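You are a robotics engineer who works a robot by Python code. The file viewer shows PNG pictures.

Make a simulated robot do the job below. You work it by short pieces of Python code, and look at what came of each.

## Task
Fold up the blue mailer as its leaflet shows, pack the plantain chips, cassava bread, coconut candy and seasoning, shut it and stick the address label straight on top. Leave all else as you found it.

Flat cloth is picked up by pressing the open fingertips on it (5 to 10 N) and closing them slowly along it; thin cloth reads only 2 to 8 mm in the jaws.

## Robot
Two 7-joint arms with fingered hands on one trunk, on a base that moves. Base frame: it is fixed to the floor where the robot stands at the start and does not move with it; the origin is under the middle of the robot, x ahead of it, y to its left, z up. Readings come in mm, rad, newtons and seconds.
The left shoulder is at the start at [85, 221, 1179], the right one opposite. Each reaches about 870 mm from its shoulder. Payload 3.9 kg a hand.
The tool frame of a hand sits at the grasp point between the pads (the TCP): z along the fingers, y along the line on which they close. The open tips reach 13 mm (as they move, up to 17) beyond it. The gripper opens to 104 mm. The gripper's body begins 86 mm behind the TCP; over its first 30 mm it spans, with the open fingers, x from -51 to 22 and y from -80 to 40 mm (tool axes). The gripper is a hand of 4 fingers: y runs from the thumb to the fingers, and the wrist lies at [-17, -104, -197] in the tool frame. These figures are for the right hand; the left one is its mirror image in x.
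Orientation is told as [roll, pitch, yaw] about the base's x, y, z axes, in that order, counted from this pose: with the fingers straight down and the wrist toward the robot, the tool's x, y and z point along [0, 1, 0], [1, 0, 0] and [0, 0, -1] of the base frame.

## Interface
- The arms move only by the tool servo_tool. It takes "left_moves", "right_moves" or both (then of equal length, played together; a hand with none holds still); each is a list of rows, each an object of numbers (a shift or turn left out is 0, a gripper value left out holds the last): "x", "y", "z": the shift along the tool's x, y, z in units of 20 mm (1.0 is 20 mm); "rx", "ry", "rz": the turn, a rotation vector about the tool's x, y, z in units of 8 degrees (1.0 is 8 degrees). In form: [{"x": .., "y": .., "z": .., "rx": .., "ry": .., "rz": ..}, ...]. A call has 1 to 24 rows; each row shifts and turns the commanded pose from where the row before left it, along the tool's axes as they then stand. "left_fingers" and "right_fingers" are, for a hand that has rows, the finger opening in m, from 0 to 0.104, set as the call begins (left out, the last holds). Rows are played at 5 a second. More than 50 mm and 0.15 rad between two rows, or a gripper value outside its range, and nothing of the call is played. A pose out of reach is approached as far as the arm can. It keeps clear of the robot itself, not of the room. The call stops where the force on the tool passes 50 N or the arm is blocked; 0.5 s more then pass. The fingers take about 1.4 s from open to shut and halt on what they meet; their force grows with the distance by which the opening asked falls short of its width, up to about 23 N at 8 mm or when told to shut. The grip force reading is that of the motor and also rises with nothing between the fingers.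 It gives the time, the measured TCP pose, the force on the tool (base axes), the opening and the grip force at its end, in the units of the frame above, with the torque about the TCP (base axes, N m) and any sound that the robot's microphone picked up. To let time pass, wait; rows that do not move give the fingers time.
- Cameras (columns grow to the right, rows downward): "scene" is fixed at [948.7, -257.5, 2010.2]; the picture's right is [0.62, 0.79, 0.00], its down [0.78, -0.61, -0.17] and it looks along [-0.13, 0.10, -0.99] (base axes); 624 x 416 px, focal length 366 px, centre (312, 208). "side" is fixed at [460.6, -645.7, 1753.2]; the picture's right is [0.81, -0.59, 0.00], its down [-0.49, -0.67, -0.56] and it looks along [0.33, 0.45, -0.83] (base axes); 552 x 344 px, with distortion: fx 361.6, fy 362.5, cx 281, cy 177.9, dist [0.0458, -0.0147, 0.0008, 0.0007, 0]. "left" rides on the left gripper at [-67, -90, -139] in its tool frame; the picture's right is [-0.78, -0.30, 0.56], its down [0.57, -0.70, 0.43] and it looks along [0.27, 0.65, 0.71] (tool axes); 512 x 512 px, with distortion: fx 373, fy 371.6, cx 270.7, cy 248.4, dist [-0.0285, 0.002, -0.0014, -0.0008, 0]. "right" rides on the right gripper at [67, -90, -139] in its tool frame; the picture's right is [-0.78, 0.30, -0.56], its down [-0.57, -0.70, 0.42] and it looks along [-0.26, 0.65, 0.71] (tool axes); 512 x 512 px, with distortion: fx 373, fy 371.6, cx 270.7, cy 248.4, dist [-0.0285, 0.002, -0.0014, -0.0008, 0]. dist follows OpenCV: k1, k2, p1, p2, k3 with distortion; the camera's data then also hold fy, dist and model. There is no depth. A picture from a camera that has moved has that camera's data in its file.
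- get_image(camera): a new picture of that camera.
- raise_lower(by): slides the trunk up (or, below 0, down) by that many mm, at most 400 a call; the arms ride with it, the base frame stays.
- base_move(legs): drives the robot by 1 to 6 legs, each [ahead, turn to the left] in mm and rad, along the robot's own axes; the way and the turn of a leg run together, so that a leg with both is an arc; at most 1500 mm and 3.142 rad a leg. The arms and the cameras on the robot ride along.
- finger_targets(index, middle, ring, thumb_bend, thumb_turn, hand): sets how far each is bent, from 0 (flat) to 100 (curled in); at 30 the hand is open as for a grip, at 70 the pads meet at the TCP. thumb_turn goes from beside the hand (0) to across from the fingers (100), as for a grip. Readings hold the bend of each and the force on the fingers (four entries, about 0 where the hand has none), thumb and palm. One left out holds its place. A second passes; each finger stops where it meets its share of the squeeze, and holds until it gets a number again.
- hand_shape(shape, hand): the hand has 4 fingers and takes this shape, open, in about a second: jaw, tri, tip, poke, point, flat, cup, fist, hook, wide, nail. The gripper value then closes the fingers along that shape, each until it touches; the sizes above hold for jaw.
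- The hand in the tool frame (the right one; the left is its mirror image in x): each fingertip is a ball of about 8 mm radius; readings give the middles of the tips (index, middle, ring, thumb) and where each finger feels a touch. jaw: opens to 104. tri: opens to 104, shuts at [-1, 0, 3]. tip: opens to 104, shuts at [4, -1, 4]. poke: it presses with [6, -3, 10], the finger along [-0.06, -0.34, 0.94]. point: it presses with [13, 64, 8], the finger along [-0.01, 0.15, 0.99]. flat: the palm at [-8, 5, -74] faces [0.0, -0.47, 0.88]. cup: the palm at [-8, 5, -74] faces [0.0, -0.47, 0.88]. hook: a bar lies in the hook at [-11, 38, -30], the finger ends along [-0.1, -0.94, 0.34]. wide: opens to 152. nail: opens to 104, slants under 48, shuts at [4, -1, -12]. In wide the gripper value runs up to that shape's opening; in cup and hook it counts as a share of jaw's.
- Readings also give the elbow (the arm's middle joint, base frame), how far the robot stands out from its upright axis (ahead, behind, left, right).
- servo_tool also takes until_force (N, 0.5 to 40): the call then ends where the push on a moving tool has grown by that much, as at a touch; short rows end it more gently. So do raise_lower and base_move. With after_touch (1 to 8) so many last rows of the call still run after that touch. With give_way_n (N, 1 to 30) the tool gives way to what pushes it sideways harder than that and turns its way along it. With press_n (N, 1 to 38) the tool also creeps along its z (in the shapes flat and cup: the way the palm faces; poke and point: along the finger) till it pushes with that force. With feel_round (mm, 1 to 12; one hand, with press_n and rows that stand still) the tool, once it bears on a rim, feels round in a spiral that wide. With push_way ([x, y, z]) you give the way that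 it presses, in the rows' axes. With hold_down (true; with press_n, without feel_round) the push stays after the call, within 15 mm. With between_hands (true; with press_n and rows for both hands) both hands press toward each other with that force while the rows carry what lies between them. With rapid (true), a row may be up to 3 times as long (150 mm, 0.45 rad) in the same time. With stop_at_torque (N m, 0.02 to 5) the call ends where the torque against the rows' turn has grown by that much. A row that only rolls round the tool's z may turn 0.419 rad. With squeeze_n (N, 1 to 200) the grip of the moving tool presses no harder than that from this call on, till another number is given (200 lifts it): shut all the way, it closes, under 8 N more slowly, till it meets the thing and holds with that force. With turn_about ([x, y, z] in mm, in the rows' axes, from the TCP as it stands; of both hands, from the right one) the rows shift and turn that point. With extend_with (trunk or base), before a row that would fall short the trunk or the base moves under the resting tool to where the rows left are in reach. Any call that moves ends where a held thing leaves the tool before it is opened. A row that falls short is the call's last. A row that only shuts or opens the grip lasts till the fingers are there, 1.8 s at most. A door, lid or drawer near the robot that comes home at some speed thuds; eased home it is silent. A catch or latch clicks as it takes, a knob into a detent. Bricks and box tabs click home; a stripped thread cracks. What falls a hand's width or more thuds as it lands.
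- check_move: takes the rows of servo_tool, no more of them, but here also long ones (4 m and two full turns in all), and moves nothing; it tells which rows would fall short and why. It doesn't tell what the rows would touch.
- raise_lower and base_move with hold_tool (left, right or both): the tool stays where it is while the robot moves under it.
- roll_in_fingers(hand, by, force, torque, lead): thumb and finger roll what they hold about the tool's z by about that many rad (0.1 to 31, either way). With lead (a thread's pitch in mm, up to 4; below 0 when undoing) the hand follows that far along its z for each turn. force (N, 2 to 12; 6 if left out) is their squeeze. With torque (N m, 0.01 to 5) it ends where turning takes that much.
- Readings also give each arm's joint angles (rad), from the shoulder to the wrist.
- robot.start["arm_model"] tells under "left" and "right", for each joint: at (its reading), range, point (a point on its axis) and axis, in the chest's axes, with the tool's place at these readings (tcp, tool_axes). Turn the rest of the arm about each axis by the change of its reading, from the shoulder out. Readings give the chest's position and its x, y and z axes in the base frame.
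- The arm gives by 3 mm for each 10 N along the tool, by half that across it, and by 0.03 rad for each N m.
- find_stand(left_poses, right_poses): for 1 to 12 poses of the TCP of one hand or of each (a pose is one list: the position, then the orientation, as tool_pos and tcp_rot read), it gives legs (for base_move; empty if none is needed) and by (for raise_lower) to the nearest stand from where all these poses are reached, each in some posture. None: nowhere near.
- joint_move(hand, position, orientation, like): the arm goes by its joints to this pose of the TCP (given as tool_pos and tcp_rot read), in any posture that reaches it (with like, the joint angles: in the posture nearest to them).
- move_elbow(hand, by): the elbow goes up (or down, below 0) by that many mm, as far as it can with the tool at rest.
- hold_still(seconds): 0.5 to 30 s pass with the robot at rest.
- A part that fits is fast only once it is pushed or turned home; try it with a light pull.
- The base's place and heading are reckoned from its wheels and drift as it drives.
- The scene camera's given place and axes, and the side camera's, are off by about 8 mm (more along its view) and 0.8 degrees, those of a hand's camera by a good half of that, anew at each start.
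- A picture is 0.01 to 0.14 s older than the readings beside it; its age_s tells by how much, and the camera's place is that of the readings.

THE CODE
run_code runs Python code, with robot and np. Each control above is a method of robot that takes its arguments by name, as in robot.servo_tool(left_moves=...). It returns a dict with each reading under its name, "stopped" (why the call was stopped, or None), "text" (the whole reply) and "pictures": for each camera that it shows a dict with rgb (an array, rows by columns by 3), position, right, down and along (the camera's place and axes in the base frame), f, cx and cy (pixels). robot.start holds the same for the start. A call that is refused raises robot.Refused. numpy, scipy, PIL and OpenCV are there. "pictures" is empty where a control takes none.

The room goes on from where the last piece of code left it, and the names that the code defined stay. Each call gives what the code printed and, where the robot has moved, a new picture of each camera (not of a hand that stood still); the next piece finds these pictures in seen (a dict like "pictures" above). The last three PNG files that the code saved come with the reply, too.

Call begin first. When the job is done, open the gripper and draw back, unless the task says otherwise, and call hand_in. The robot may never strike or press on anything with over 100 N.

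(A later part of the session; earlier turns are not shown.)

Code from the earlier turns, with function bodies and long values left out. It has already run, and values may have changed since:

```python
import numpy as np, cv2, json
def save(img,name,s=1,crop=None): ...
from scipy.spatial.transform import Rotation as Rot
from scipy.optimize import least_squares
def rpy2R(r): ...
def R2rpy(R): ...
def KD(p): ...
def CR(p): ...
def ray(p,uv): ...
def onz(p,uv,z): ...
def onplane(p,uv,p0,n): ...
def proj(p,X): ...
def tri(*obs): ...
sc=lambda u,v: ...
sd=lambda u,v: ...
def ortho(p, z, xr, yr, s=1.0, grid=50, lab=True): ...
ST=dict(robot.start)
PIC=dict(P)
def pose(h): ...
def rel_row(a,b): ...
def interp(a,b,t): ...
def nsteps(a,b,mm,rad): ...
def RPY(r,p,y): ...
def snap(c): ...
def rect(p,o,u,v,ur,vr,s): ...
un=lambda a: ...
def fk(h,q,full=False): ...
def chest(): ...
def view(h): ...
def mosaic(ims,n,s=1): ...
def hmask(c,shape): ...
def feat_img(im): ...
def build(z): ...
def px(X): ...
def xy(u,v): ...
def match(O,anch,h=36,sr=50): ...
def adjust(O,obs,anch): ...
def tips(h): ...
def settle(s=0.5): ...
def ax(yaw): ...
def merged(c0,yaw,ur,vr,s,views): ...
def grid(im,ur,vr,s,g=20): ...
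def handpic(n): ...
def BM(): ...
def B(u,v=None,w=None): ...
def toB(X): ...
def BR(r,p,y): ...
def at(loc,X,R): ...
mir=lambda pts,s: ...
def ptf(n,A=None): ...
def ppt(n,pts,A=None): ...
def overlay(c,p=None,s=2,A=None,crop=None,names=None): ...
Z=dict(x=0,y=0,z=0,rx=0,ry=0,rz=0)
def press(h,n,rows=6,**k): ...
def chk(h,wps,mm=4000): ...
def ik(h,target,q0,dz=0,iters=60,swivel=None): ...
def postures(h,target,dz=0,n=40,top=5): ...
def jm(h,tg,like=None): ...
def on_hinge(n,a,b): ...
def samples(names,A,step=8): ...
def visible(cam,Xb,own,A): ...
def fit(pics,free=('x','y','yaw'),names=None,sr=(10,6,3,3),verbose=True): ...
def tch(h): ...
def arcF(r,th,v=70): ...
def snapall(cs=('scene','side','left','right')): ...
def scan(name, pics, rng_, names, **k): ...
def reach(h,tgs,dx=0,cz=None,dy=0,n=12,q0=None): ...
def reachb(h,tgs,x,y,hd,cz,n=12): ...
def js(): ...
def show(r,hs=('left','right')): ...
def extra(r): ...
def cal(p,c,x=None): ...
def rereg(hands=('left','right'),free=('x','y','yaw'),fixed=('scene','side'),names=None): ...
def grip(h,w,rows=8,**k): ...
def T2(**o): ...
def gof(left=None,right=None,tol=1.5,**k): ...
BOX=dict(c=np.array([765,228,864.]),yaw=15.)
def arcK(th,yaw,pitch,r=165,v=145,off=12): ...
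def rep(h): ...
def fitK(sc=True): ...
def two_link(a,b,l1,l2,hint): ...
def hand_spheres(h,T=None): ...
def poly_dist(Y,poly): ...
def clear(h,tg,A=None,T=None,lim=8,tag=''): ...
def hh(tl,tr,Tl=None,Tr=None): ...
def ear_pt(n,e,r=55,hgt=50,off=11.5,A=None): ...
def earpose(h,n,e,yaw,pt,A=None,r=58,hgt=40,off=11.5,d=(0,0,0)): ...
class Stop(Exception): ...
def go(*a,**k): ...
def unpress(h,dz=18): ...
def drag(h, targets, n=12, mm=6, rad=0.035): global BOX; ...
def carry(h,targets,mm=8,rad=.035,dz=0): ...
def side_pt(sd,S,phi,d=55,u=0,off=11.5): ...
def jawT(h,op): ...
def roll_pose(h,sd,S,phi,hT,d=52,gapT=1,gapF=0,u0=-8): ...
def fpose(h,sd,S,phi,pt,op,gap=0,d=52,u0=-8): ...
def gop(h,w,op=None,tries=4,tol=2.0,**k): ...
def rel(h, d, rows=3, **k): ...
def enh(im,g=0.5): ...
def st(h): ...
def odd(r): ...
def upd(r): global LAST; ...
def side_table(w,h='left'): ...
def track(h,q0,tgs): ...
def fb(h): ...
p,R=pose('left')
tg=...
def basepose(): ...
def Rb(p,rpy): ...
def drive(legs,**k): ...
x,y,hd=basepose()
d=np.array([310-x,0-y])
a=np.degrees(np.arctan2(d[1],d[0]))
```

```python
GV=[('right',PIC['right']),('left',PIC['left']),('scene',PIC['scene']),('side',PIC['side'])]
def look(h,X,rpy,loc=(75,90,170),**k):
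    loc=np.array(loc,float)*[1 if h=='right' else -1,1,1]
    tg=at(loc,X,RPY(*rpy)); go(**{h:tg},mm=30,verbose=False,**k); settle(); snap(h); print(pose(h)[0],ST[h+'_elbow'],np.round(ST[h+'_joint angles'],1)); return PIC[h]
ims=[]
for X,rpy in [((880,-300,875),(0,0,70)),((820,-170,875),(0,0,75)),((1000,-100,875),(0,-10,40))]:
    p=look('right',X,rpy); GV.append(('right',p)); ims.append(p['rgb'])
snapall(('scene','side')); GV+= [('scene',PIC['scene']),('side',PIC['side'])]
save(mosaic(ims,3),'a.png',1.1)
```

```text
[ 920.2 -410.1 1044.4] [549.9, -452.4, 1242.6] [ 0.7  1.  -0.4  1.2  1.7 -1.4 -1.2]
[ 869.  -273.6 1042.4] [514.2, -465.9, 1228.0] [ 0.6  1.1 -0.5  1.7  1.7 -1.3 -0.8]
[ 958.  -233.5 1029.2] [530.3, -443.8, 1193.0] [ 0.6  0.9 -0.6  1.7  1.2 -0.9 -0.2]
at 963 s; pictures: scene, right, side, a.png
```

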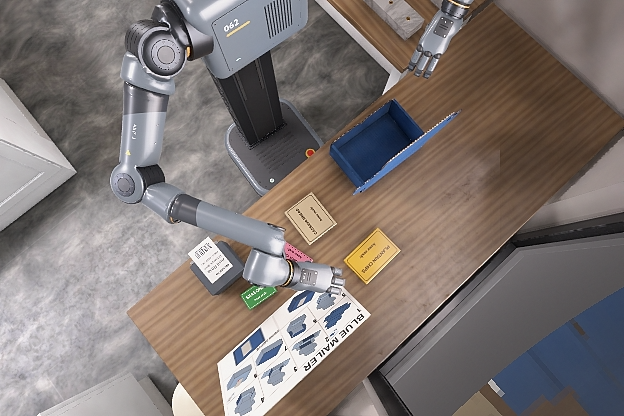

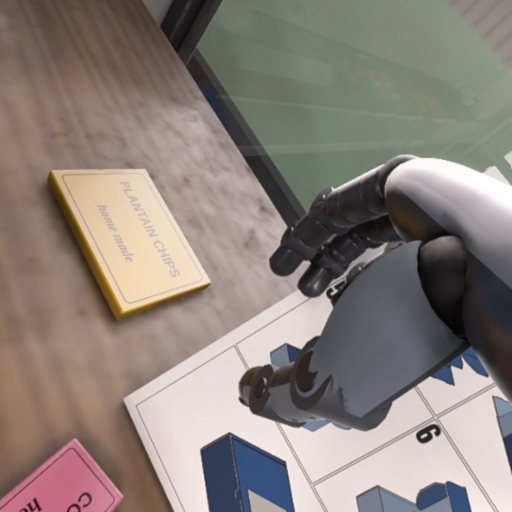

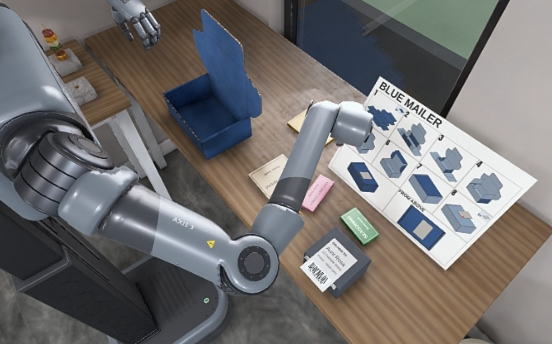

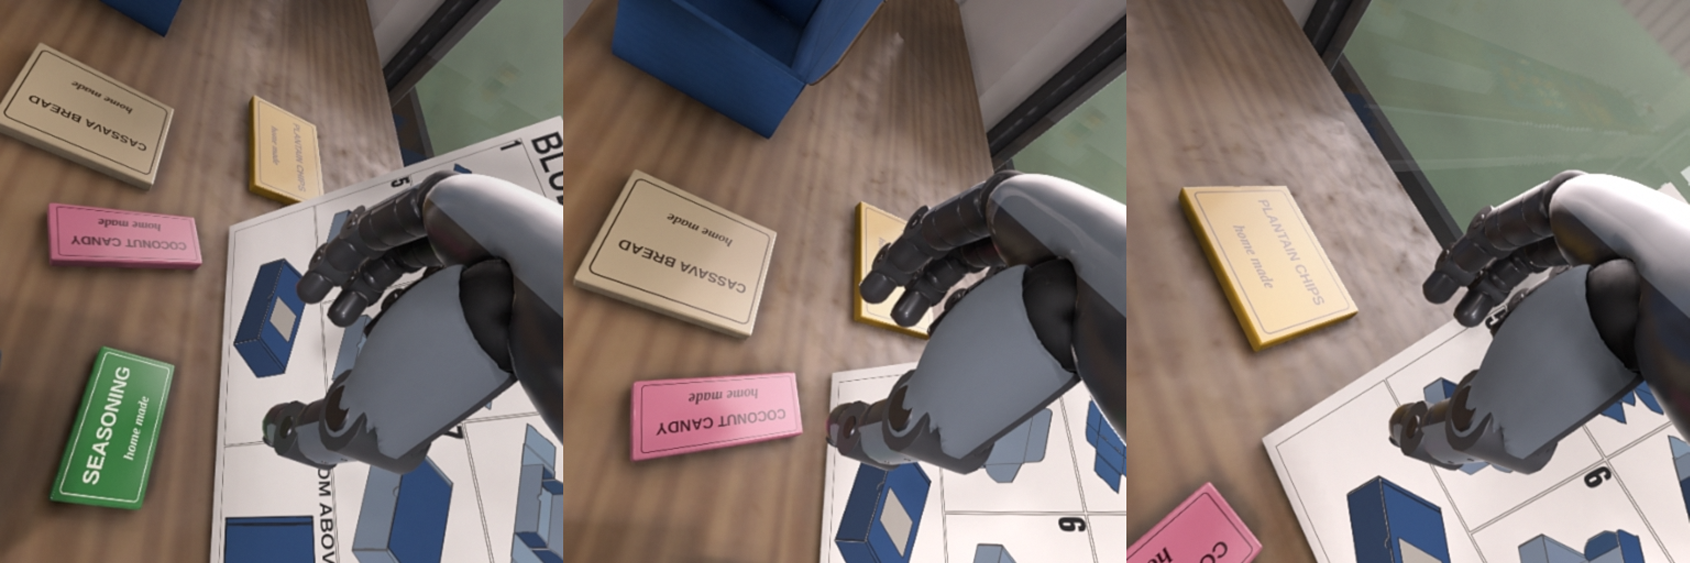

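```python
G={'chips':[1020,-92,94,150,102,18],'cassava':[817,-170,0,130,106,18],'candy':[875,-285,18,120,50,20],'season':[900,-438,90,97,57,18]}
def cub(g,z0=861):
    x,y,yw,L,W,H=g[:6]; z0=g[6] if len(g)>6 else z0; Q=Rot.from_euler('z',yw,degrees=True).as_matrix()
    c=np.array([[-1,-1],[1,-1],[1,1],[-1,1]])*[L/2,W/2]
    return np.array([x,y,z0])+np.r_[np.c_[c,np.zeros(4)],np.c_[c,np.full(4,H)]]@Q.T
def cedges(g,o):
    V=cub(g); cen=V.mean(0); vis=[]
    for i in range(4):
        m=(V[i]+V[(i+1)%4]+V[4+i]+V[4+(i+1)%4])/4; vis.append((m-cen)@(o-m)>0)
    E=[(4+i,4+(i+1)%4) for i in range(4)]+[(i,(i+1)%4) for i in range(4) if vis[i]]+[(i,i+4) for i in range(4) if vis[i]!=vis[i-1]]
    return E
def cdraw(im,q,g,s,col=(255,255,0)):
    V=cub(g)
    for a,b in cedges(g,q['position']):
        uv=proj(q,V[a]+(V[b]-V[a])*np.linspace(0,1,6)[:,None])
        for e,f in zip(uv[:-1],uv[1:]):
            if e[0]>-9e3 and f[0]>-9e3: cv2.line(im,tuple((((e+.5)*s-.5)*16).astype(int).tolist()),tuple((((f+.5)*s-.5)*16).astype(int).tolist()),col,1,cv2.LINE_AA,4)
HM=np.zeros((512,512),np.uint8); cv2.fillPoly(HM,[np.array([[512,165],[400,145],[315,185],[260,262],[300,305],[232,370],[235,410],[290,435],[395,435],[512,440]])],1)
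def cfit(g,views,free=(0,1,2,3,4,5),sr=(10,6,3,2.5),mask=True):
    g=np.array(g,float); free=list(free)
    for s in sr:
        data=[]
        for c,p in views:
            q=cal(p,c); V=cub(g); im=cv2.GaussianBlur(p['rgb'].astype(np.float32),(0,0),.6); f=np.log(im+15); H,W=f.shape[:2]; ss=s if c in('left','right') else max(1.5,s/3)
            for a,b in cedges(g,q['position']):
                n=max(2,int(np.linalg.norm(V[a]-V[b])/6)); T=(np.arange(n)+1)/(n+1); X=V[a]+(V[b]-V[a])*T[:,None]
                uv=proj(q,X); tn=proj(q,X+(V[b]-V[a])*.01)-uv; tn/=np.linalg.norm(tn,axis=1)[:,None]+1e-9; nr=np.c_[-tn[:,1],tn[:,0]]
                ok=(uv[:,0]>ss+2)&(uv[:,0]<W-ss-2)&(uv[:,1]>ss+2)&(uv[:,1]<H-ss-2)
                if c in('left','right') and mask:
                    ui=np.clip(uv,0,511).astype(int); ok&=HM[ui[:,1],ui[:,0] if c=='right' else np.clip(541-ui[:,0],0,511)]==0
                if ok.sum()<1: continue
                uv,nr,tn,T=uv[ok],nr[ok],tn[ok],T[ok]; t=np.arange(-ss-1,ss+1.01,.5); pr=0
                for k in(-2,0,2):
                    Gd=(uv[:,None]+t[None,:,None]*nr[:,None]+k*tn[:,None]).astype(np.float32); pr=pr+cv2.remap(f,Gd[...,0],Gd[...,1],cv2.INTER_LINEAR)/3
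                gr=np.linalg.norm(pr[:,2:]-pr[:,:-2],axis=2); tt=t[1:-1]; j=(gr*np.exp(-.5*(tt/(ss*1.2))**2)).argmax(1); good=(gr[np.arange(len(j)),j]>.05)&(j>0)&(j<len(tt)-1)
                if good.any(): data.append((q,a,b,T[good],(uv+tt[j][:,None]*nr)[good],nr[good]))
        x0=g[free].copy()
        def res(x):
            g[free]=x; V=cub(g); return np.concatenate([((proj(q,V[a]+(V[b]-V[a])*T[:,None])-u)*n).sum(1) for q,a,b,T,u,n in data]+[(x-x0)*.03])
        so=least_squares(res,x0,loss='cauchy',f_scale=max(.7,s/4),max_nfev=15); g[free]=so.x
    print(g.round(1),'n',len(so.fun),'med',np.median(np.abs(so.fun)).round(2)); return g
for n in G: print(n,end=' '); G[n]=cfit(G[n],GV[:-2],sr=(14,9,6,3,2.5))
ims=[]
for c,p in [GV[0]]+GV[4:7]:
    im=cv2.resize(p['rgb'],None,fx=1.6,fy=1.6,interpolation=cv2.INTER_CUBIC)
    for n in G: cdraw(im,cal(p,c),G[n],1.6,(0,0,255))
    ims.append(im[:,:620])
save(mosaic(ims,4)[:,:1240],'a.png');save(mosaic(ims,4)[:,1240:],'b.png')
```

```text
chips [1015.2  -66.8   95.6  156.   102.9    1.5] n 523 med 0.45
cassava [ 799.1 -153.8   -0.1  125.7  109.6   12.7] n 607 med 0.5
candy [ 872.7 -274.8   16.2  147.7   34.3   14.1] n 312 med 0.64
season [ 912.1 -431.2   88.    70.6   85.4   10.7] n 247 med 0.52
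at 963 s; pictures: a.png, b.png
```

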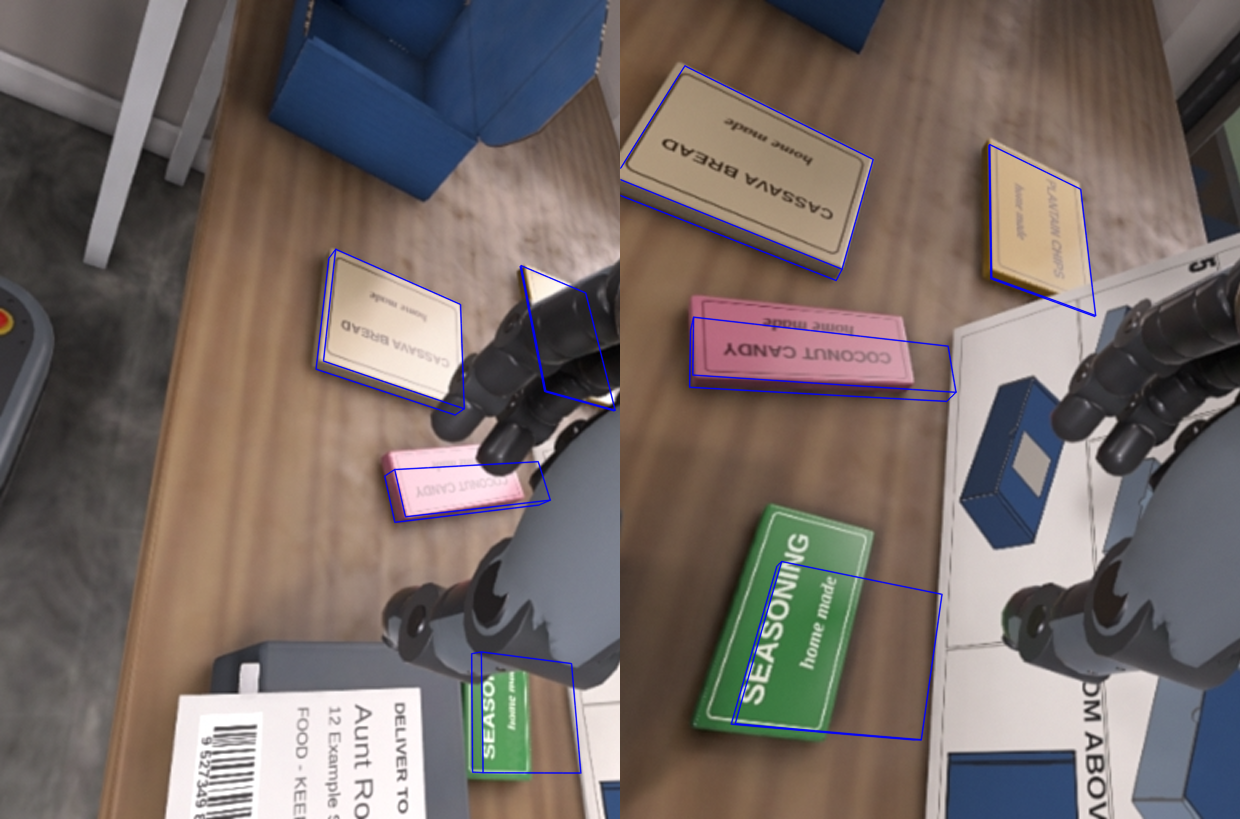

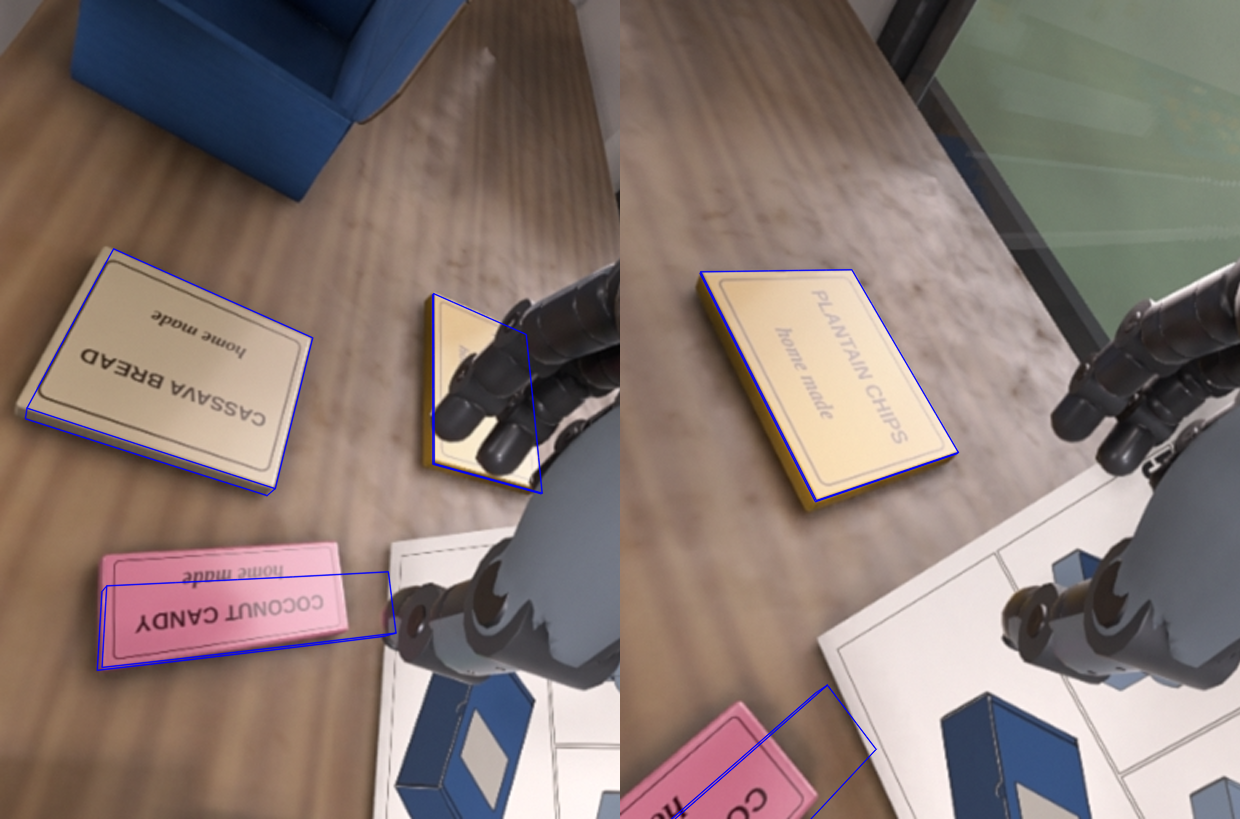

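```python
def seed(v,pts,off,H=15,s=1.6):
    q=cal(v[1],v[0]); P=np.array([onz(q,((np.array(p)-[off,0])+.5)/s-.5,861+H) for p in pts]); c=P.mean(0)
    a=(P[1]-P[0]+P[2]-P[3])/2; b=(P[3]-P[0]+P[2]-P[1])/2
    if np.linalg.norm(b)>np.linalg.norm(a): a,b=b,a
    return [c[0],c[1],np.degrees(np.arctan2(a[1],a[0]))%180,np.linalg.norm(a),np.linalg.norm(b),H]
G['cassava']=seed(GV[5],[(105,246),(312,338),(274,488),(15,400)],0)
G['candy']=seed(GV[4],[(692,296),(904,317),(914,383),(693,374)],620)
G['season']=seed(GV[4],[(771,504),(873,532),(826,740),(694,727)],620)
G['chips']=seed(GV[6],[(701,271),(852,269),(958,452),(816,500)],620)
for n in G: print(n,np.round(G[n],1),end=' -> '); G[n]=cfit(G[n],GV[:-2],sr=(3,2.5,2))
ims=[]
for c,p in [GV[0]]+GV[4:7]:
    im=cv2.resize(p['rgb'],None,fx=1.6,fy=1.6,interpolation=cv2.INTER_CUBIC)
    for n in G: cdraw(im,cal(p,c),G[n],1.6,(0,0,255))
    ims.append(im[:,:620])
save(mosaic(ims,4)[:,:1240],'a.png');save(mosaic(ims,4)[:,1240:],'b.png')
im=cv2.resize(GV[1][1]['rgb'],None,fx=4,fy=4,interpolation=cv2.INTER_CUBIC)
for n in G: cdraw(im,cal(GV[1][1],'left'),G[n],4,(0,0,255))
im2=cv2.resize(GV[3][1]['rgb'],None,fx=4,fy=4,interpolation=cv2.INTER_CUBIC)
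for n in G: cdraw(im2,cal(GV[3][1],'side'),G[n],4,(0,0,255))
save(mosaic([im[0:650,900:1450],im2[380:1030,950:1600]],2),'c.png')
```

```text
chips [1006.4  -75.5   95.4  148.9   98.1   15. ] -> [1006.8  -74.4   95.6  149.8   99.6   13.5] n 529 med 0.46
cassava [ 796.4 -155.1  179.5  129.4  107.2   15. ] -> [ 796.9 -153.9  179.9  129.9  109.5   13.1] n 609 med 0.47
candy [ 856.5 -270.8   18.4  119.5   47.4   15. ] -> [ 856.4 -270.    18.6  119.9   48.9   13.7] n 427 med 0.48
season [ 882.3 -419.7   86.9   98.    53.4   15. ] -> [ 882.5 -419.2   86.7   99.4   53.9   13.5] n 289 med 0.27
at 963 s; pictures: a.png, b.png, c.png
```

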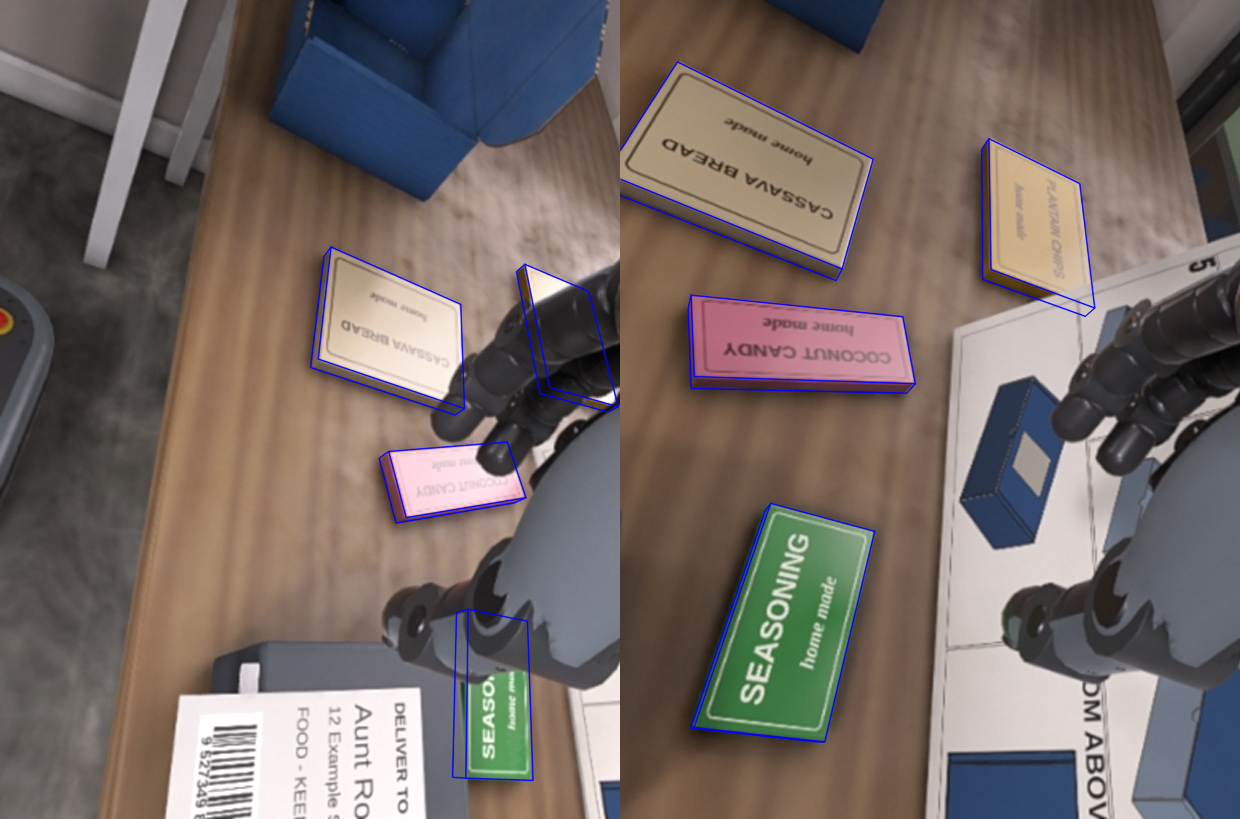

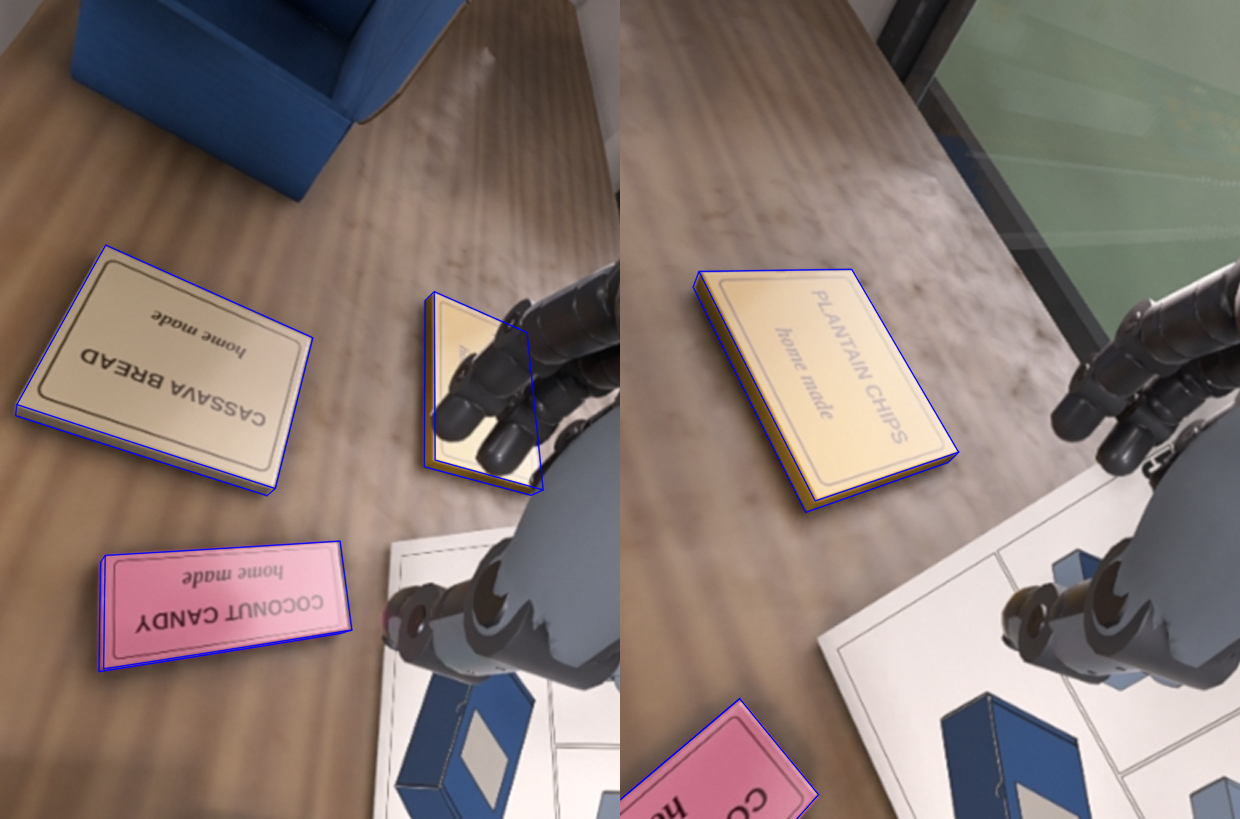

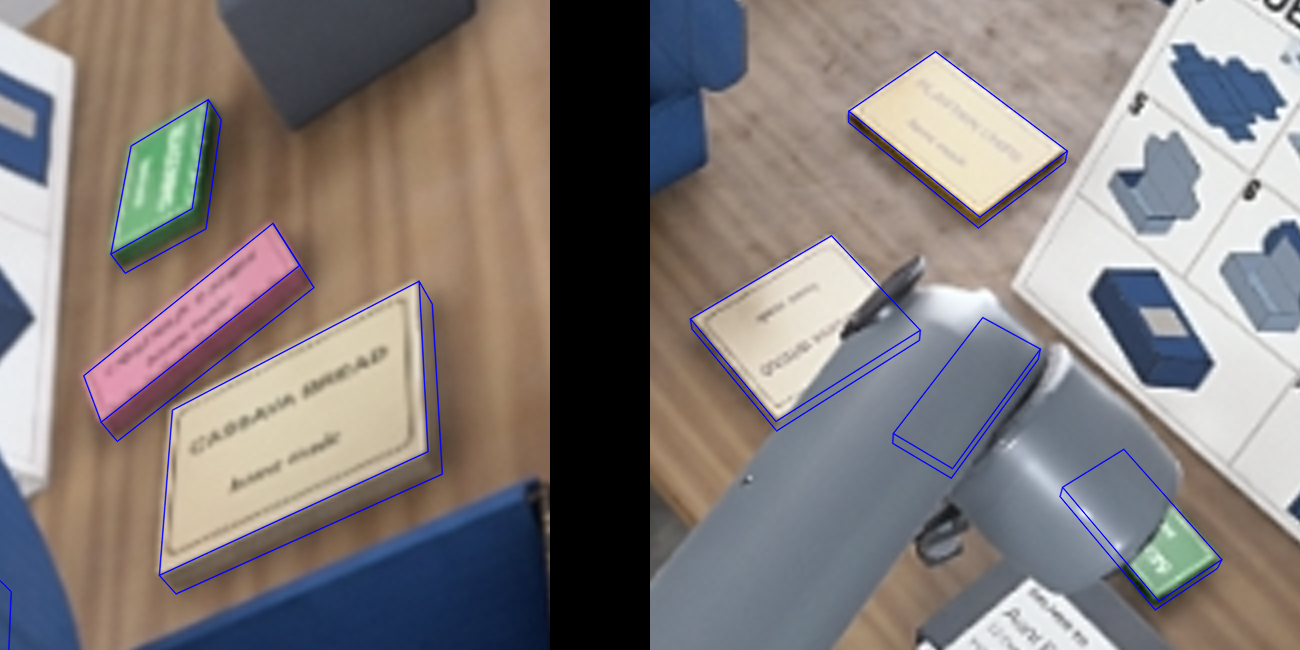

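```python
def shape(h,s): 
    r=upd(robot.hand_shape(shape=s,hand=h)); extra(r); settle(1.5); return r
print('leaflet corner',onz(cal(GV[6][1],'right'),(124,400),864))
g=G['chips']; Rg=RPY(0,0,g[2]-90)
tg=(np.array([g[0],g[1],960]),Rg); clear('right',tg,T=jawT('right',104),lim=60); clear('right',(np.array([g[0],g[1],872]),Rg),T=jawT('right',104),lim=60)
go(right=[(np.array([940,-150,1020.]),RPY(0,0,15)),tg],mm=25)
shape('right','wide')
WT={}
for w in (140,125,112,100):
    grip('right',w,rows=6); WT[w]=np.array(ST['right_fingertips']); print(w,ST['right_gripper_width'],WT[w].tolist())
grip('right',122,rows=6)
q0=ST['right_joint angles']
track('right',q0,[(np.array([850,-170,1020.]),RPY(0,0,10)),(np.array([720,-100,1020.]),RPY(0,0,5)),(B(-10,0,150),BR(0,0,0)),(B(-3,0,12),BR(0,0,0))])
track('right',q0,[(np.array([850,-170,1020.]),RPY(0,0,40)),(np.array([720,-100,1020.]),RPY(0,0,70)),(B(-10,0,150),BR(0,0,90)),(B(-3,0,12),BR(0,0,90))])
print([j['range'] for j in robot.start['arm_model']['right']['joints']] if 'joints' in robot.start['arm_model']['right'] else robot.start['arm_model']['right'])
```

```text
leaflet corner [ 947.  -217.4  864. ]
 Wr:cam=50
 table:midT=-2 Wr:wrist=40 Wr:cam=44
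R box [ 256.1 -227.8   95.4] rpy [-0.3  0.   6.1] F [0.5, -0.6, -0.1] w 50.0 ff [0.1, 0.0, 0.1, 0.0, 0.0, 0.0] elb [608, -292, 1150] q [0.8, 0.4, -0.9, 1.3, 0.4, -1.1, 0.8]
  off right [-2.9 -1.2 -0.6] 0.4
R box [ 255.4 -227.    94.4] rpy [-0.1 -0.2  6. ] F [0.2, -0.1, 0.0] w 141.2 ff [0.0, 0.0, 0.1, 0.0, 0.0, 0.1] elb [608, -292, 1150] q [0.8, 0.4, -0.9, 1.3, 0.4, -1.1, 0.8]
140 141.2 [[14.0, 75.8, -9.2], [-11.2, 78.7, -8.8], [-37.1, 76.2, -12.0], [-0.5, -77.8, -11.1]]
R box [ 255.4 -227.    94.4] rpy [-0.1 -0.2  6. ] F [0.3, 0.3, 0.0] w 123.8 ff [0.0, 0.1, 0.0, 0.0, 0.1, 0.1] elb [608, -292, 1150] q [0.8, 0.4, -0.9, 1.3, 0.4, -1.1, 0.8]
125 123.8 [[13.4, 69.5, -3.0], [-11.1, 70.8, -2.0], [-36.0, 70.1, -5.6], [0.1, -71.1, -4.6]]
R box [ 255.4 -227.    94.5] rpy [-0.1 -0.2  6. ] F [-0.1, 0.6, 0.2] w 111.3 ff [0.1, 0.0, 0.1, 0.0, 0.1, 0.0] elb [608, -292, 1150] q [0.8, 0.4, -0.9, 1.3, 0.4, -1.1, 0.8]
112 111.3 [[14.1, 63.4, 0.2], [-10.7, 63.8, 2.7], [-35.2, 63.0, -2.1], [0.5, -63.3, -0.5]]
R box [ 255.4 -227.    94.5] rpy [-0.1 -0.2  6. ] F [-0.4, 0.5, 0.0] w 99.6 ff [0.0, 0.0, 0.0, 0.0, 0.1, 0.1] elb [608, -292, 1150] q [0.8, 0.4, -0.9, 1.3, 0.4, -1.1, 0.8]
100 99.6 [[12.4, 54.9, 4.0], [-11.2, 58.1, 3.3], [-35.3, 57.7, 0.3], [-0.4, -57.7, 1.8]]
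R box [ 255.4 -227.    94.4] rpy [-0.1 -0.2  6. ] F [-0.3, 0.3, 0.2] w 117.5 ff [0.0, 0.0, 0.0, 0.0, 0.0, 0.1] elb [608, -292, 1150] q [0.8, 0.4, -0.9, 1.3, 0.4, -1.1, 0.8]
  e0.000 m0.39 [0.4, 0.8, -0.7, 2.1, 0.5, -1.3, 0.8] [491.0, -429.0, 1146.0]
  e0.000 m0.06 [0.2, 0.8, -0.9, 2.5, 0.1, -1.6, 1.1] [453.0, -415.0, 1114.0]
  e0.000 m0.22 [0.7, -0.0, -1.2, 1.7, -0.0, -1.8, 1.4] [560.0, -183.0, 1102.0]
  e0.000 m0.41 [0.6, 0.0, -1.4, 1.4, -0.1, -1.4, 1.5] [538.0, -193.0, 1086.0]
  e0.000 m0.43 [0.4, 1.0, -0.6, 2.1, 0.9, -1.0, 0.2] [498.0, -458.0, 1188.0]
  e0.000 m0.12 [0.4, 1.1, -0.7, 2.4, 1.1, -1.0, -0.1] [475.0, -474.0, 1198.0]
  e0.000 m0.69 [0.9, 0.3, -1.1, 1.8, 1.1, -1.1, -0.2] [621.0, -272.0, 1163.0]
  e0.000 m0.65 [0.8, 0.3, -1.2, 1.5, 1.0, -0.9, -0.3] [593.0, -254.0, 1127.0]
{'at': [0.52761, 2.44835, -0.50353, 2.3911, 1.87867, -0.58661, 0.63914], 'range': [[-1.15192, 2.96706], [-0.40143, 2.56563], [-2.56563, 2.56563], [0.03491, 2.51327], [-2.86234, 2.86234], [-2.00713, 2.00713], [-3.00197, 3.00197]], 'point': [[69.8, -153.5, 0.1], [80.2, -222.2, 2.8], [56.3, -279.5, 63.3], [29.3, -420.0, 209.6], [138.0, -402.3, 184.0], [365.7, -375.2, 113.9], [398.7, -375.2, 70.0]], 'axis': [[0.0, -0.9553, 0.2956], [-0.864, -0.1488, -0.4811], [-0.275, -0.6609, 0.6983], [0.0474, 0.7161, 0.6964], [0.856, 0.3302, -0.3978], [0.4762, -0.803, 0.3583], [0.6016, 0.0004, -0.7988]], 'slides': [False, False, False, False, False, False, False], 'tcp': [470.1, -358.3, -82.7], 'tool_axes': [[0.0004, 1.0, 0.0008], [1.0, -0.0004, -0.0003], [-0.0003, 0.0008, -1.0]]}
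at 978 s; pictures: scene, right, side
```

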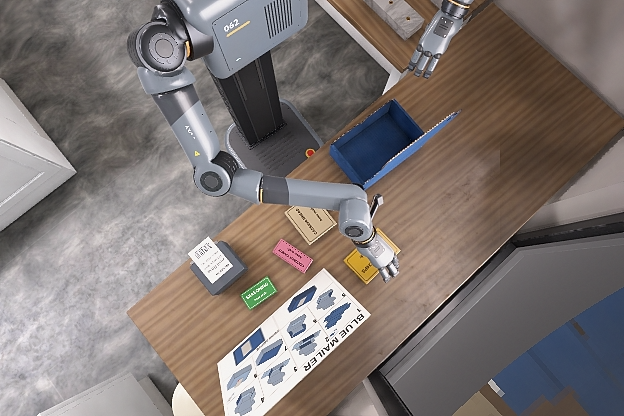

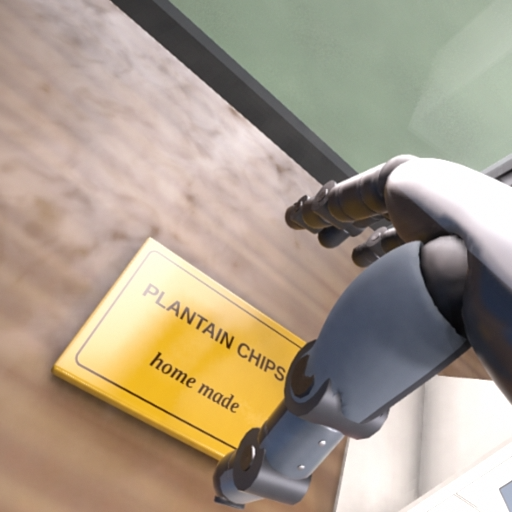

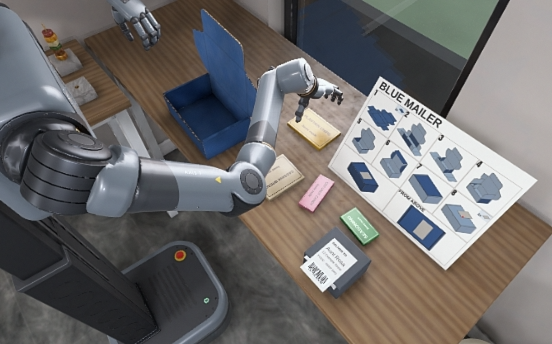

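```python
snap('right'); g2=cfit(G['chips'],[('right',PIC['right'])],free=(0,1,2),sr=(6,3,2))
def grasp_pose(g,z,yaw,roll=2.5,pitch=-1,dx=-5):
    R=Rot.from_euler('z',yaw,degrees=True).as_matrix()@RPY(roll,pitch,0)
    return at((dx,0,0),(g[0],g[1],z),R)
def down(h,mm,N=3,step=2.):
    R=pose(h)[1]; n=int(np.ceil(mm/step)); t=R.T@np.array([0,0,-mm/n/20])
    r=upd(robot.servo_tool(**{h+'_moves':[{**Z,'x':float(t[0]),'y':float(t[1]),'z':float(t[2])}]*n},until_force=N)); print('down:',str(r.get('stopped'))[:70]); settle(); return r
def rb(h):
    settle(); print('  ',h[0],'tcp',pose(h)[0].round(1),'tips',tips(h).round().tolist(),'F',ST[h+'_mean force'],'tq',ST[h+'_wrist_torque'],'ff',ST[h+'_finger forces'],'w',ST[h+'_gripper_width'],'touch',[None if t is None else B(t).round().tolist() for t in (tch(h) or [])])
g=(g2+G['chips'])/2
gof(right=grasp_pose(g,888,g[2]-90),mm=15); rb('right')
down('right',24); rb('right')
snap('right')
```

```text
[1007.   -76.    95.6  149.8   99.6   13.5] n 87 med 0.04
R box [ 258.8 -223.4   24.8] rpy [ 2.5 -1.   5.6] F [0.1, -0.5, -0.6] w 117.5 ff [0.0, 0.0, 0.1, 0.0, 0.0, 0.0] elb [601, -273, 1140] q [0.8, 0.3, -0.9, 1.1, 0.4, -0.9, 0.9]
   r tcp [1006.8  -71.1  888.8] tips [[1070.0, -51.0, 891.0], [1076.0, -76.0, 890.0], [1079.0, -101.0, 893.0], [938.0, -78.0, 891.0]] F [0.08, 0.24, 0.17] tq [-0.02, 0.0, -0.02] ff [0.1, 0.1, 0.0, 0.0, 0.0, 0.0] w 117.5 touch []
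down: None
   r tcp [1008.5  -70.7  866.7] tips [[1072.0, -51.0, 869.0], [1078.0, -76.0, 868.0], [1080.0, -101.0, 871.0], [940.0, -77.0, 869.0]] F [-0.62, 0.15, 1.77] tq [0.05, -0.04, 0.0] ff [0.0, 1.5, 0.0, 0.0, 0.1, 0.1] w 117.4 touch [None, [1083.0, -80.0, 860.0], None, None]
at 986 s; pictures: scene, right, side
```

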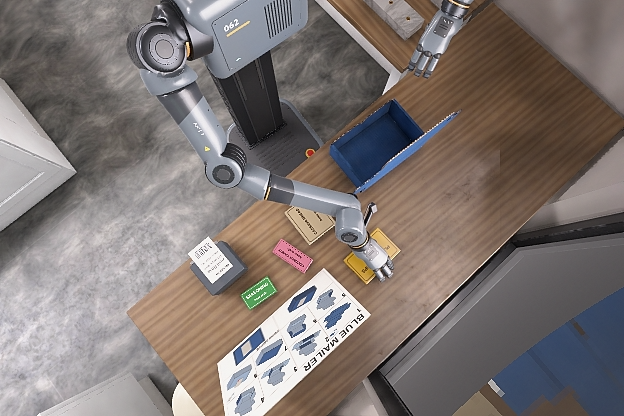

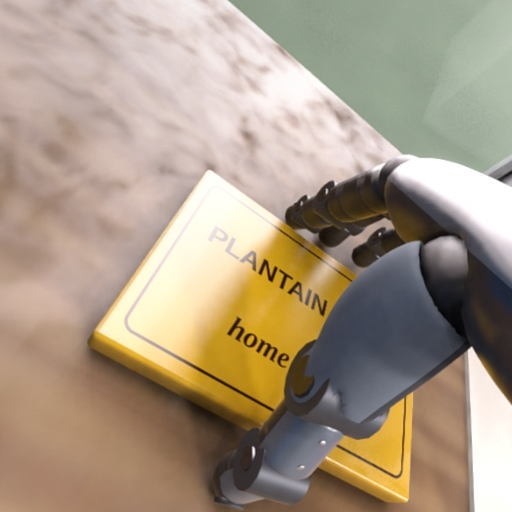

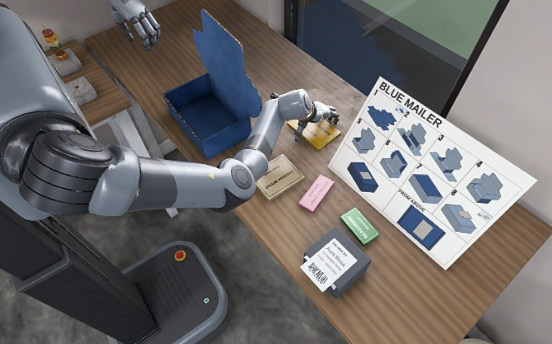

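```python
def relb(h,d,rows=3,**k): return rel(h,BM().T@np.array(d,float),rows,**k)
relb('right',(-1,0,4.5)); rb('right')
grip('right',60,squeeze_n=10,rows=10); rb('right')
```

```text
r tcp [1007.6  -70.6  869.9] tips [[1071.0, -51.0, 872.0], [1077.0, -75.0, 872.0], [1080.0, -100.0, 874.0], [939.0, -77.0, 873.0]] F [-0.32, 0.18, -0.22] tq [-0.01, -0.01, 0.01] ff [0.0, 0.0, 0.0, 0.0, 0.0, 0.0] w 118.1 touch []
R box [ 259.8 -222.7    8.3] rpy [ 2.5 -1.   5.7] F [-0.8, 0.1, 4.3] w 95.5 ff [3.8, 5.7, 1.6, 0.0, 9.6, 0.0] elb [600, -264, 1135] q [0.8, 0.3, -0.9, 1.0, 0.3, -0.8, 0.9]
   r tcp [1007.7  -70.5  872. ] tips [[1058.0, -54.0, 870.0], [1059.0, -77.0, 868.0], [1063.0, -99.0, 872.0], [947.0, -75.0, 870.0]] F [-0.72, 0.22, 4.4] tq [-0.03, -0.19, -0.01] ff [4.5, 8.8, 1.1, 0.0, 10.1, 0.0] w 88.5 touch [[1052.0, -55.0, 877.0], [1057.0, -79.0, 864.0], [1056.0, -101.0, 870.0], [953.0, -74.0, 875.0]]
at 991 s; pictures: scene, right, side
```

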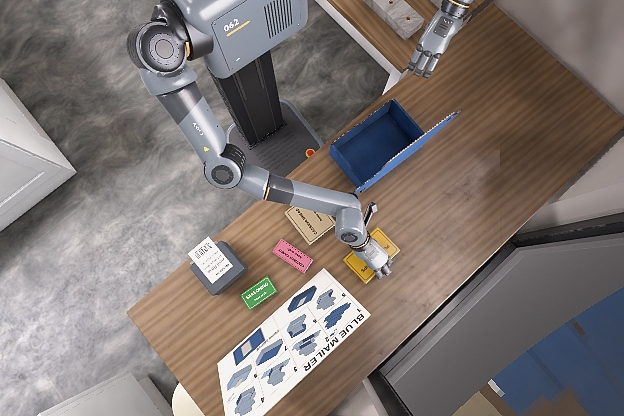

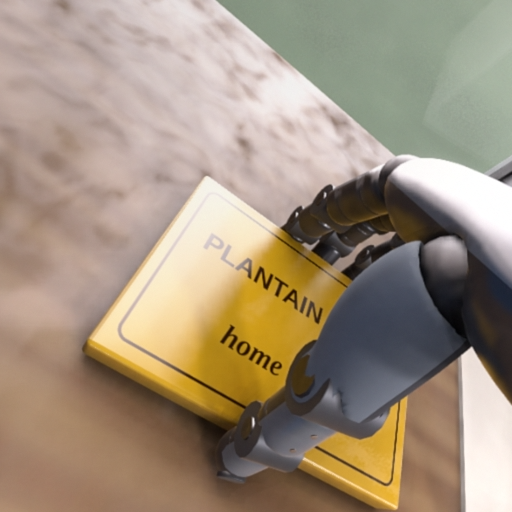

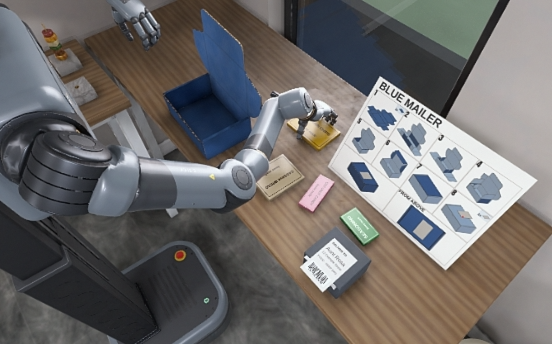

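```python
snap('right'); gh=cfit(g,[('right',PIC['right'])],free=(0,1,2),sr=(6,3,2)); P0=pose('right')
relb('right',(0,0,28),rows=8); rb('right'); snapall(('right','side'))
```

```text
[1006.3  -76.1   95.1  149.8   99.6   13.5] n 67 med 0.4
   r tcp [1007.8  -72.8  898.3] tips [[1059.0, -56.0, 894.0], [1059.0, -79.0, 895.0], [1062.0, -103.0, 897.0], [946.0, -77.0, 897.0]] F [-0.17, -0.24, -1.09] tq [0.01, -0.02, 0.03] ff [4.8, 3.1, 1.3, 0.1, 8.9, 0.0] w 90.2 touch [[1052.0, -57.0, 903.0], [1054.0, -79.0, 894.0], [1055.0, -102.0, 898.0], [954.0, -77.0, 901.0]]
at 993 s; pictures: scene, right, side
```

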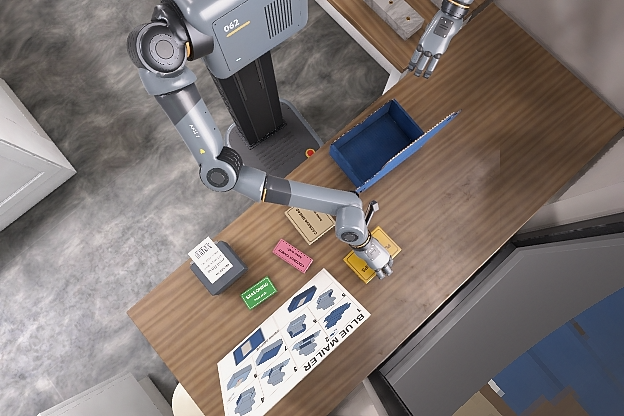

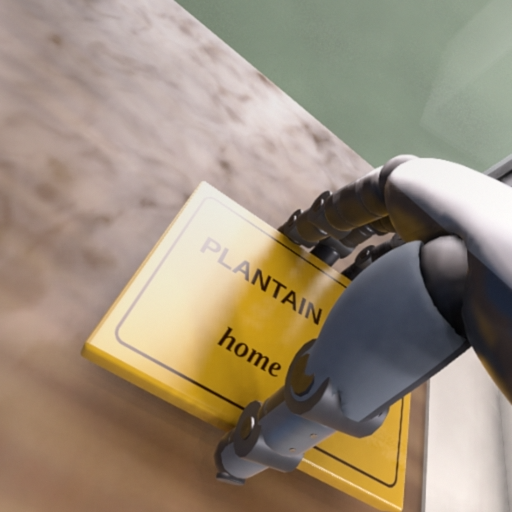

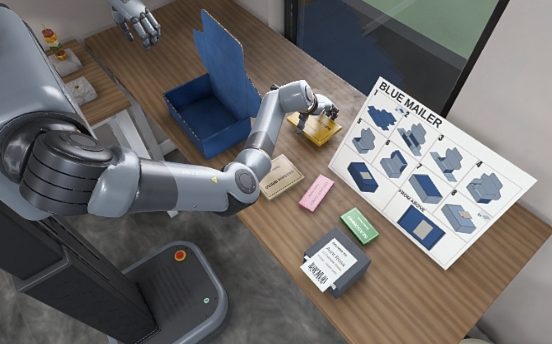

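```python
def ingrip(g,P,z0=860):
    # packet frame in the tool: (bottom centre, axes)
    Q=Rot.from_euler('z',g[2],degrees=True).as_matrix(); return P[1].T@(np.array([g[0],g[1],z0])-P[0]), P[1].T@Q
def put(H,X,yaw):
    R=Rot.from_euler('z',yaw,degrees=True).as_matrix()@H[1].T; return (np.array(X,float)-R@H[0],R)
H=ingrip(gh,P0); H=(H[0]+[0,0,-1],H[1]); print(H[0])
by=BOX['yaw']
W=[put(H,(985,-150,905),97),put(H,(800,-170,905),97),put(H,(735,-125,940),97),put(H,(735,-80,970),95),put(H,B(-8,0,106),90+by),put(H,B(-2,0,90),90+by),put(H,B(-2,0,0),90+by)]
chk('right',W); track('right',ST['right_joint angles'],W)
for w in W: clear('right',w,lim=25)
```

```text
[-5.9 -2.1 10.7]
every row is in reach
right fingertips at the last pose, as now bent (base frame): [[802.0, 174.0, 870.0], [800.0, 151.0, 870.0], [800.0, 127.0, 873.0], [687.0, 163.0, 871.0]]
  e0.001 m0.94 [0.7, 0.5, -0.8, 1.4, 0.4, -0.9, 0.7] [571.0, -342.0, 1138.0]
  e0.000 m0.45 [0.2, 0.8, -0.8, 2.1, 0.2, -1.0, 1.0] [432.0, -429.0, 1121.0]
  e0.002 m0.22 [0.1, 0.8, -0.9, 2.3, 0.0, -1.2, 1.0] [410.0, -424.0, 1111.0]
  e0.000 m0.22 [0.2, 0.7, -0.9, 2.3, -0.0, -1.4, 1.1] [442.0, -389.0, 1091.0]
  e0.000 m0.36 [0.5, -0.0, -1.2, 1.6, -0.2, -1.6, 1.3] [528.0, -182.0, 1082.0]
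  e0.000 m0.37 [0.5, -0.0, -1.2, 1.6, -0.2, -1.6, 1.4] [527.0, -184.0, 1082.0]
  e0.001 m0.38 [0.5, -0.0, -1.3, 1.4, -0.2, -1.4, 1.5] [515.0, -188.0, 1074.0]
 
 
 
 
 L:mid1=24 L:mid2=24
 F:thT=17 L:mid1=17 L:mid2=17 L:idxT=22 L:idx2=23 L:ring2=23 L:ringT=23 L:midT=24 L:ring1=24
 floor:idxT=-2 floor:midT=-2 floor:thT=0 floor:ringT=1 table:idxT=1 floor:idx2=10 floor:mid2=11 F:th2=12 F:thT=12
at 993 s; pictures: scene, side
```

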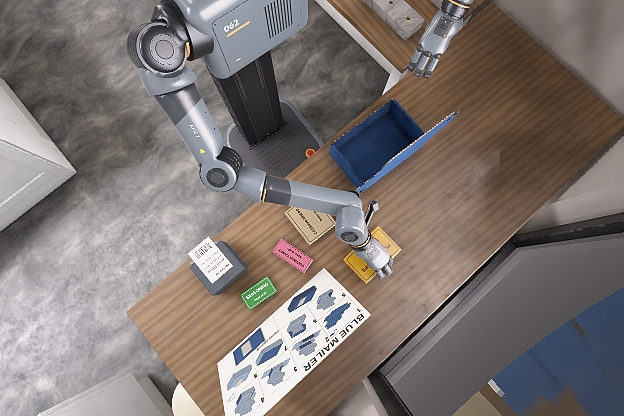

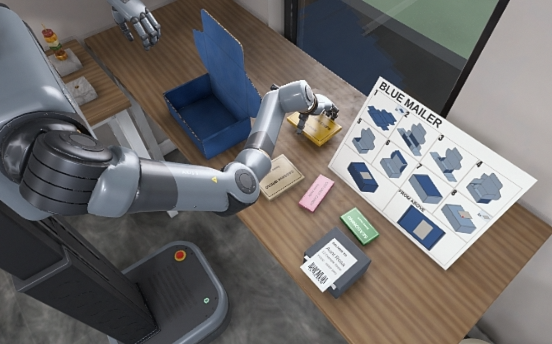

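```python
go(left=(np.array([660,410,1090.]),RPY(0,0,-70)),verbose=False)
gof(right=W[:6],mm=18); rb('right')
snapall(); fit(['left','right'],free=('x','y','yaw'),sr=(6,3,3))
def held(h,H,g):
    p,R=pose(h); X=p+R@H[0]; Q=R@H[1]; return np.array([X[0],X[1],np.degrees(np.arctan2(Q[1,0],Q[0,0])),g[3],g[4],g[5],X[2]])
gn=held('right',H,g); print(gn.round(1)); gn=cfit(gn,[('right',PIC['right']),('left',PIC['left'])],free=(0,1,2,6),sr=(5,3,2)); print(toB(gn[[0,1,6]]))
ims=[]
for c in('left','right'):
    im=overlay(c,s=1.3,names=['floor','F','K','Il','Ir']); cdraw(im,cal(PIC[c],c),gn,1.3,(255,0,0)); ims.append(im)
save(mosaic(ims,2),'a.png')
```

```text
R box [  0.1   6.9 103.2] rpy [ 2.5 -0.9  0.2] F [0.7, 0.1, -1.2] w 97.5 ff [3.0, 3.5, 1.1, 0.0, 7.7, 0.0] elb [536, -189, 1086] q [0.6, -0.0, -1.2, 1.6, -0.1, -1.6, 1.4]
   r tcp [750.  161.  966.7] tips [[802.0, 173.0, 963.0], [801.0, 150.0, 963.0], [801.0, 127.0, 965.0], [688.0, 161.0, 965.0]] F [0.02, 0.1, -0.64] tq [-0.01, -0.03, -0.01] ff [3.3, 3.5, 1.3, 0.0, 7.8, 0.0] w 97.8 touch [[795.0, 173.0, 971.0], [795.0, 150.0, 964.0], [795.0, 127.0, 965.0], [696.0, 163.0, 967.0]]
fit {'x': 750.4, 'y': 152.6, 'yaw': -0.4} n [('left', 228), ('right', 88)] med 0.51
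[748.1 155.5  89.5 149.8  99.6  13.5 955.7]
[749.2 154.8  89.4 149.8  99.6  13.5 953.2] n 144 med 0.46
[-1.2  2.3 89.2]
at 1007 s; pictures: scene, right, left, side, a.png
```

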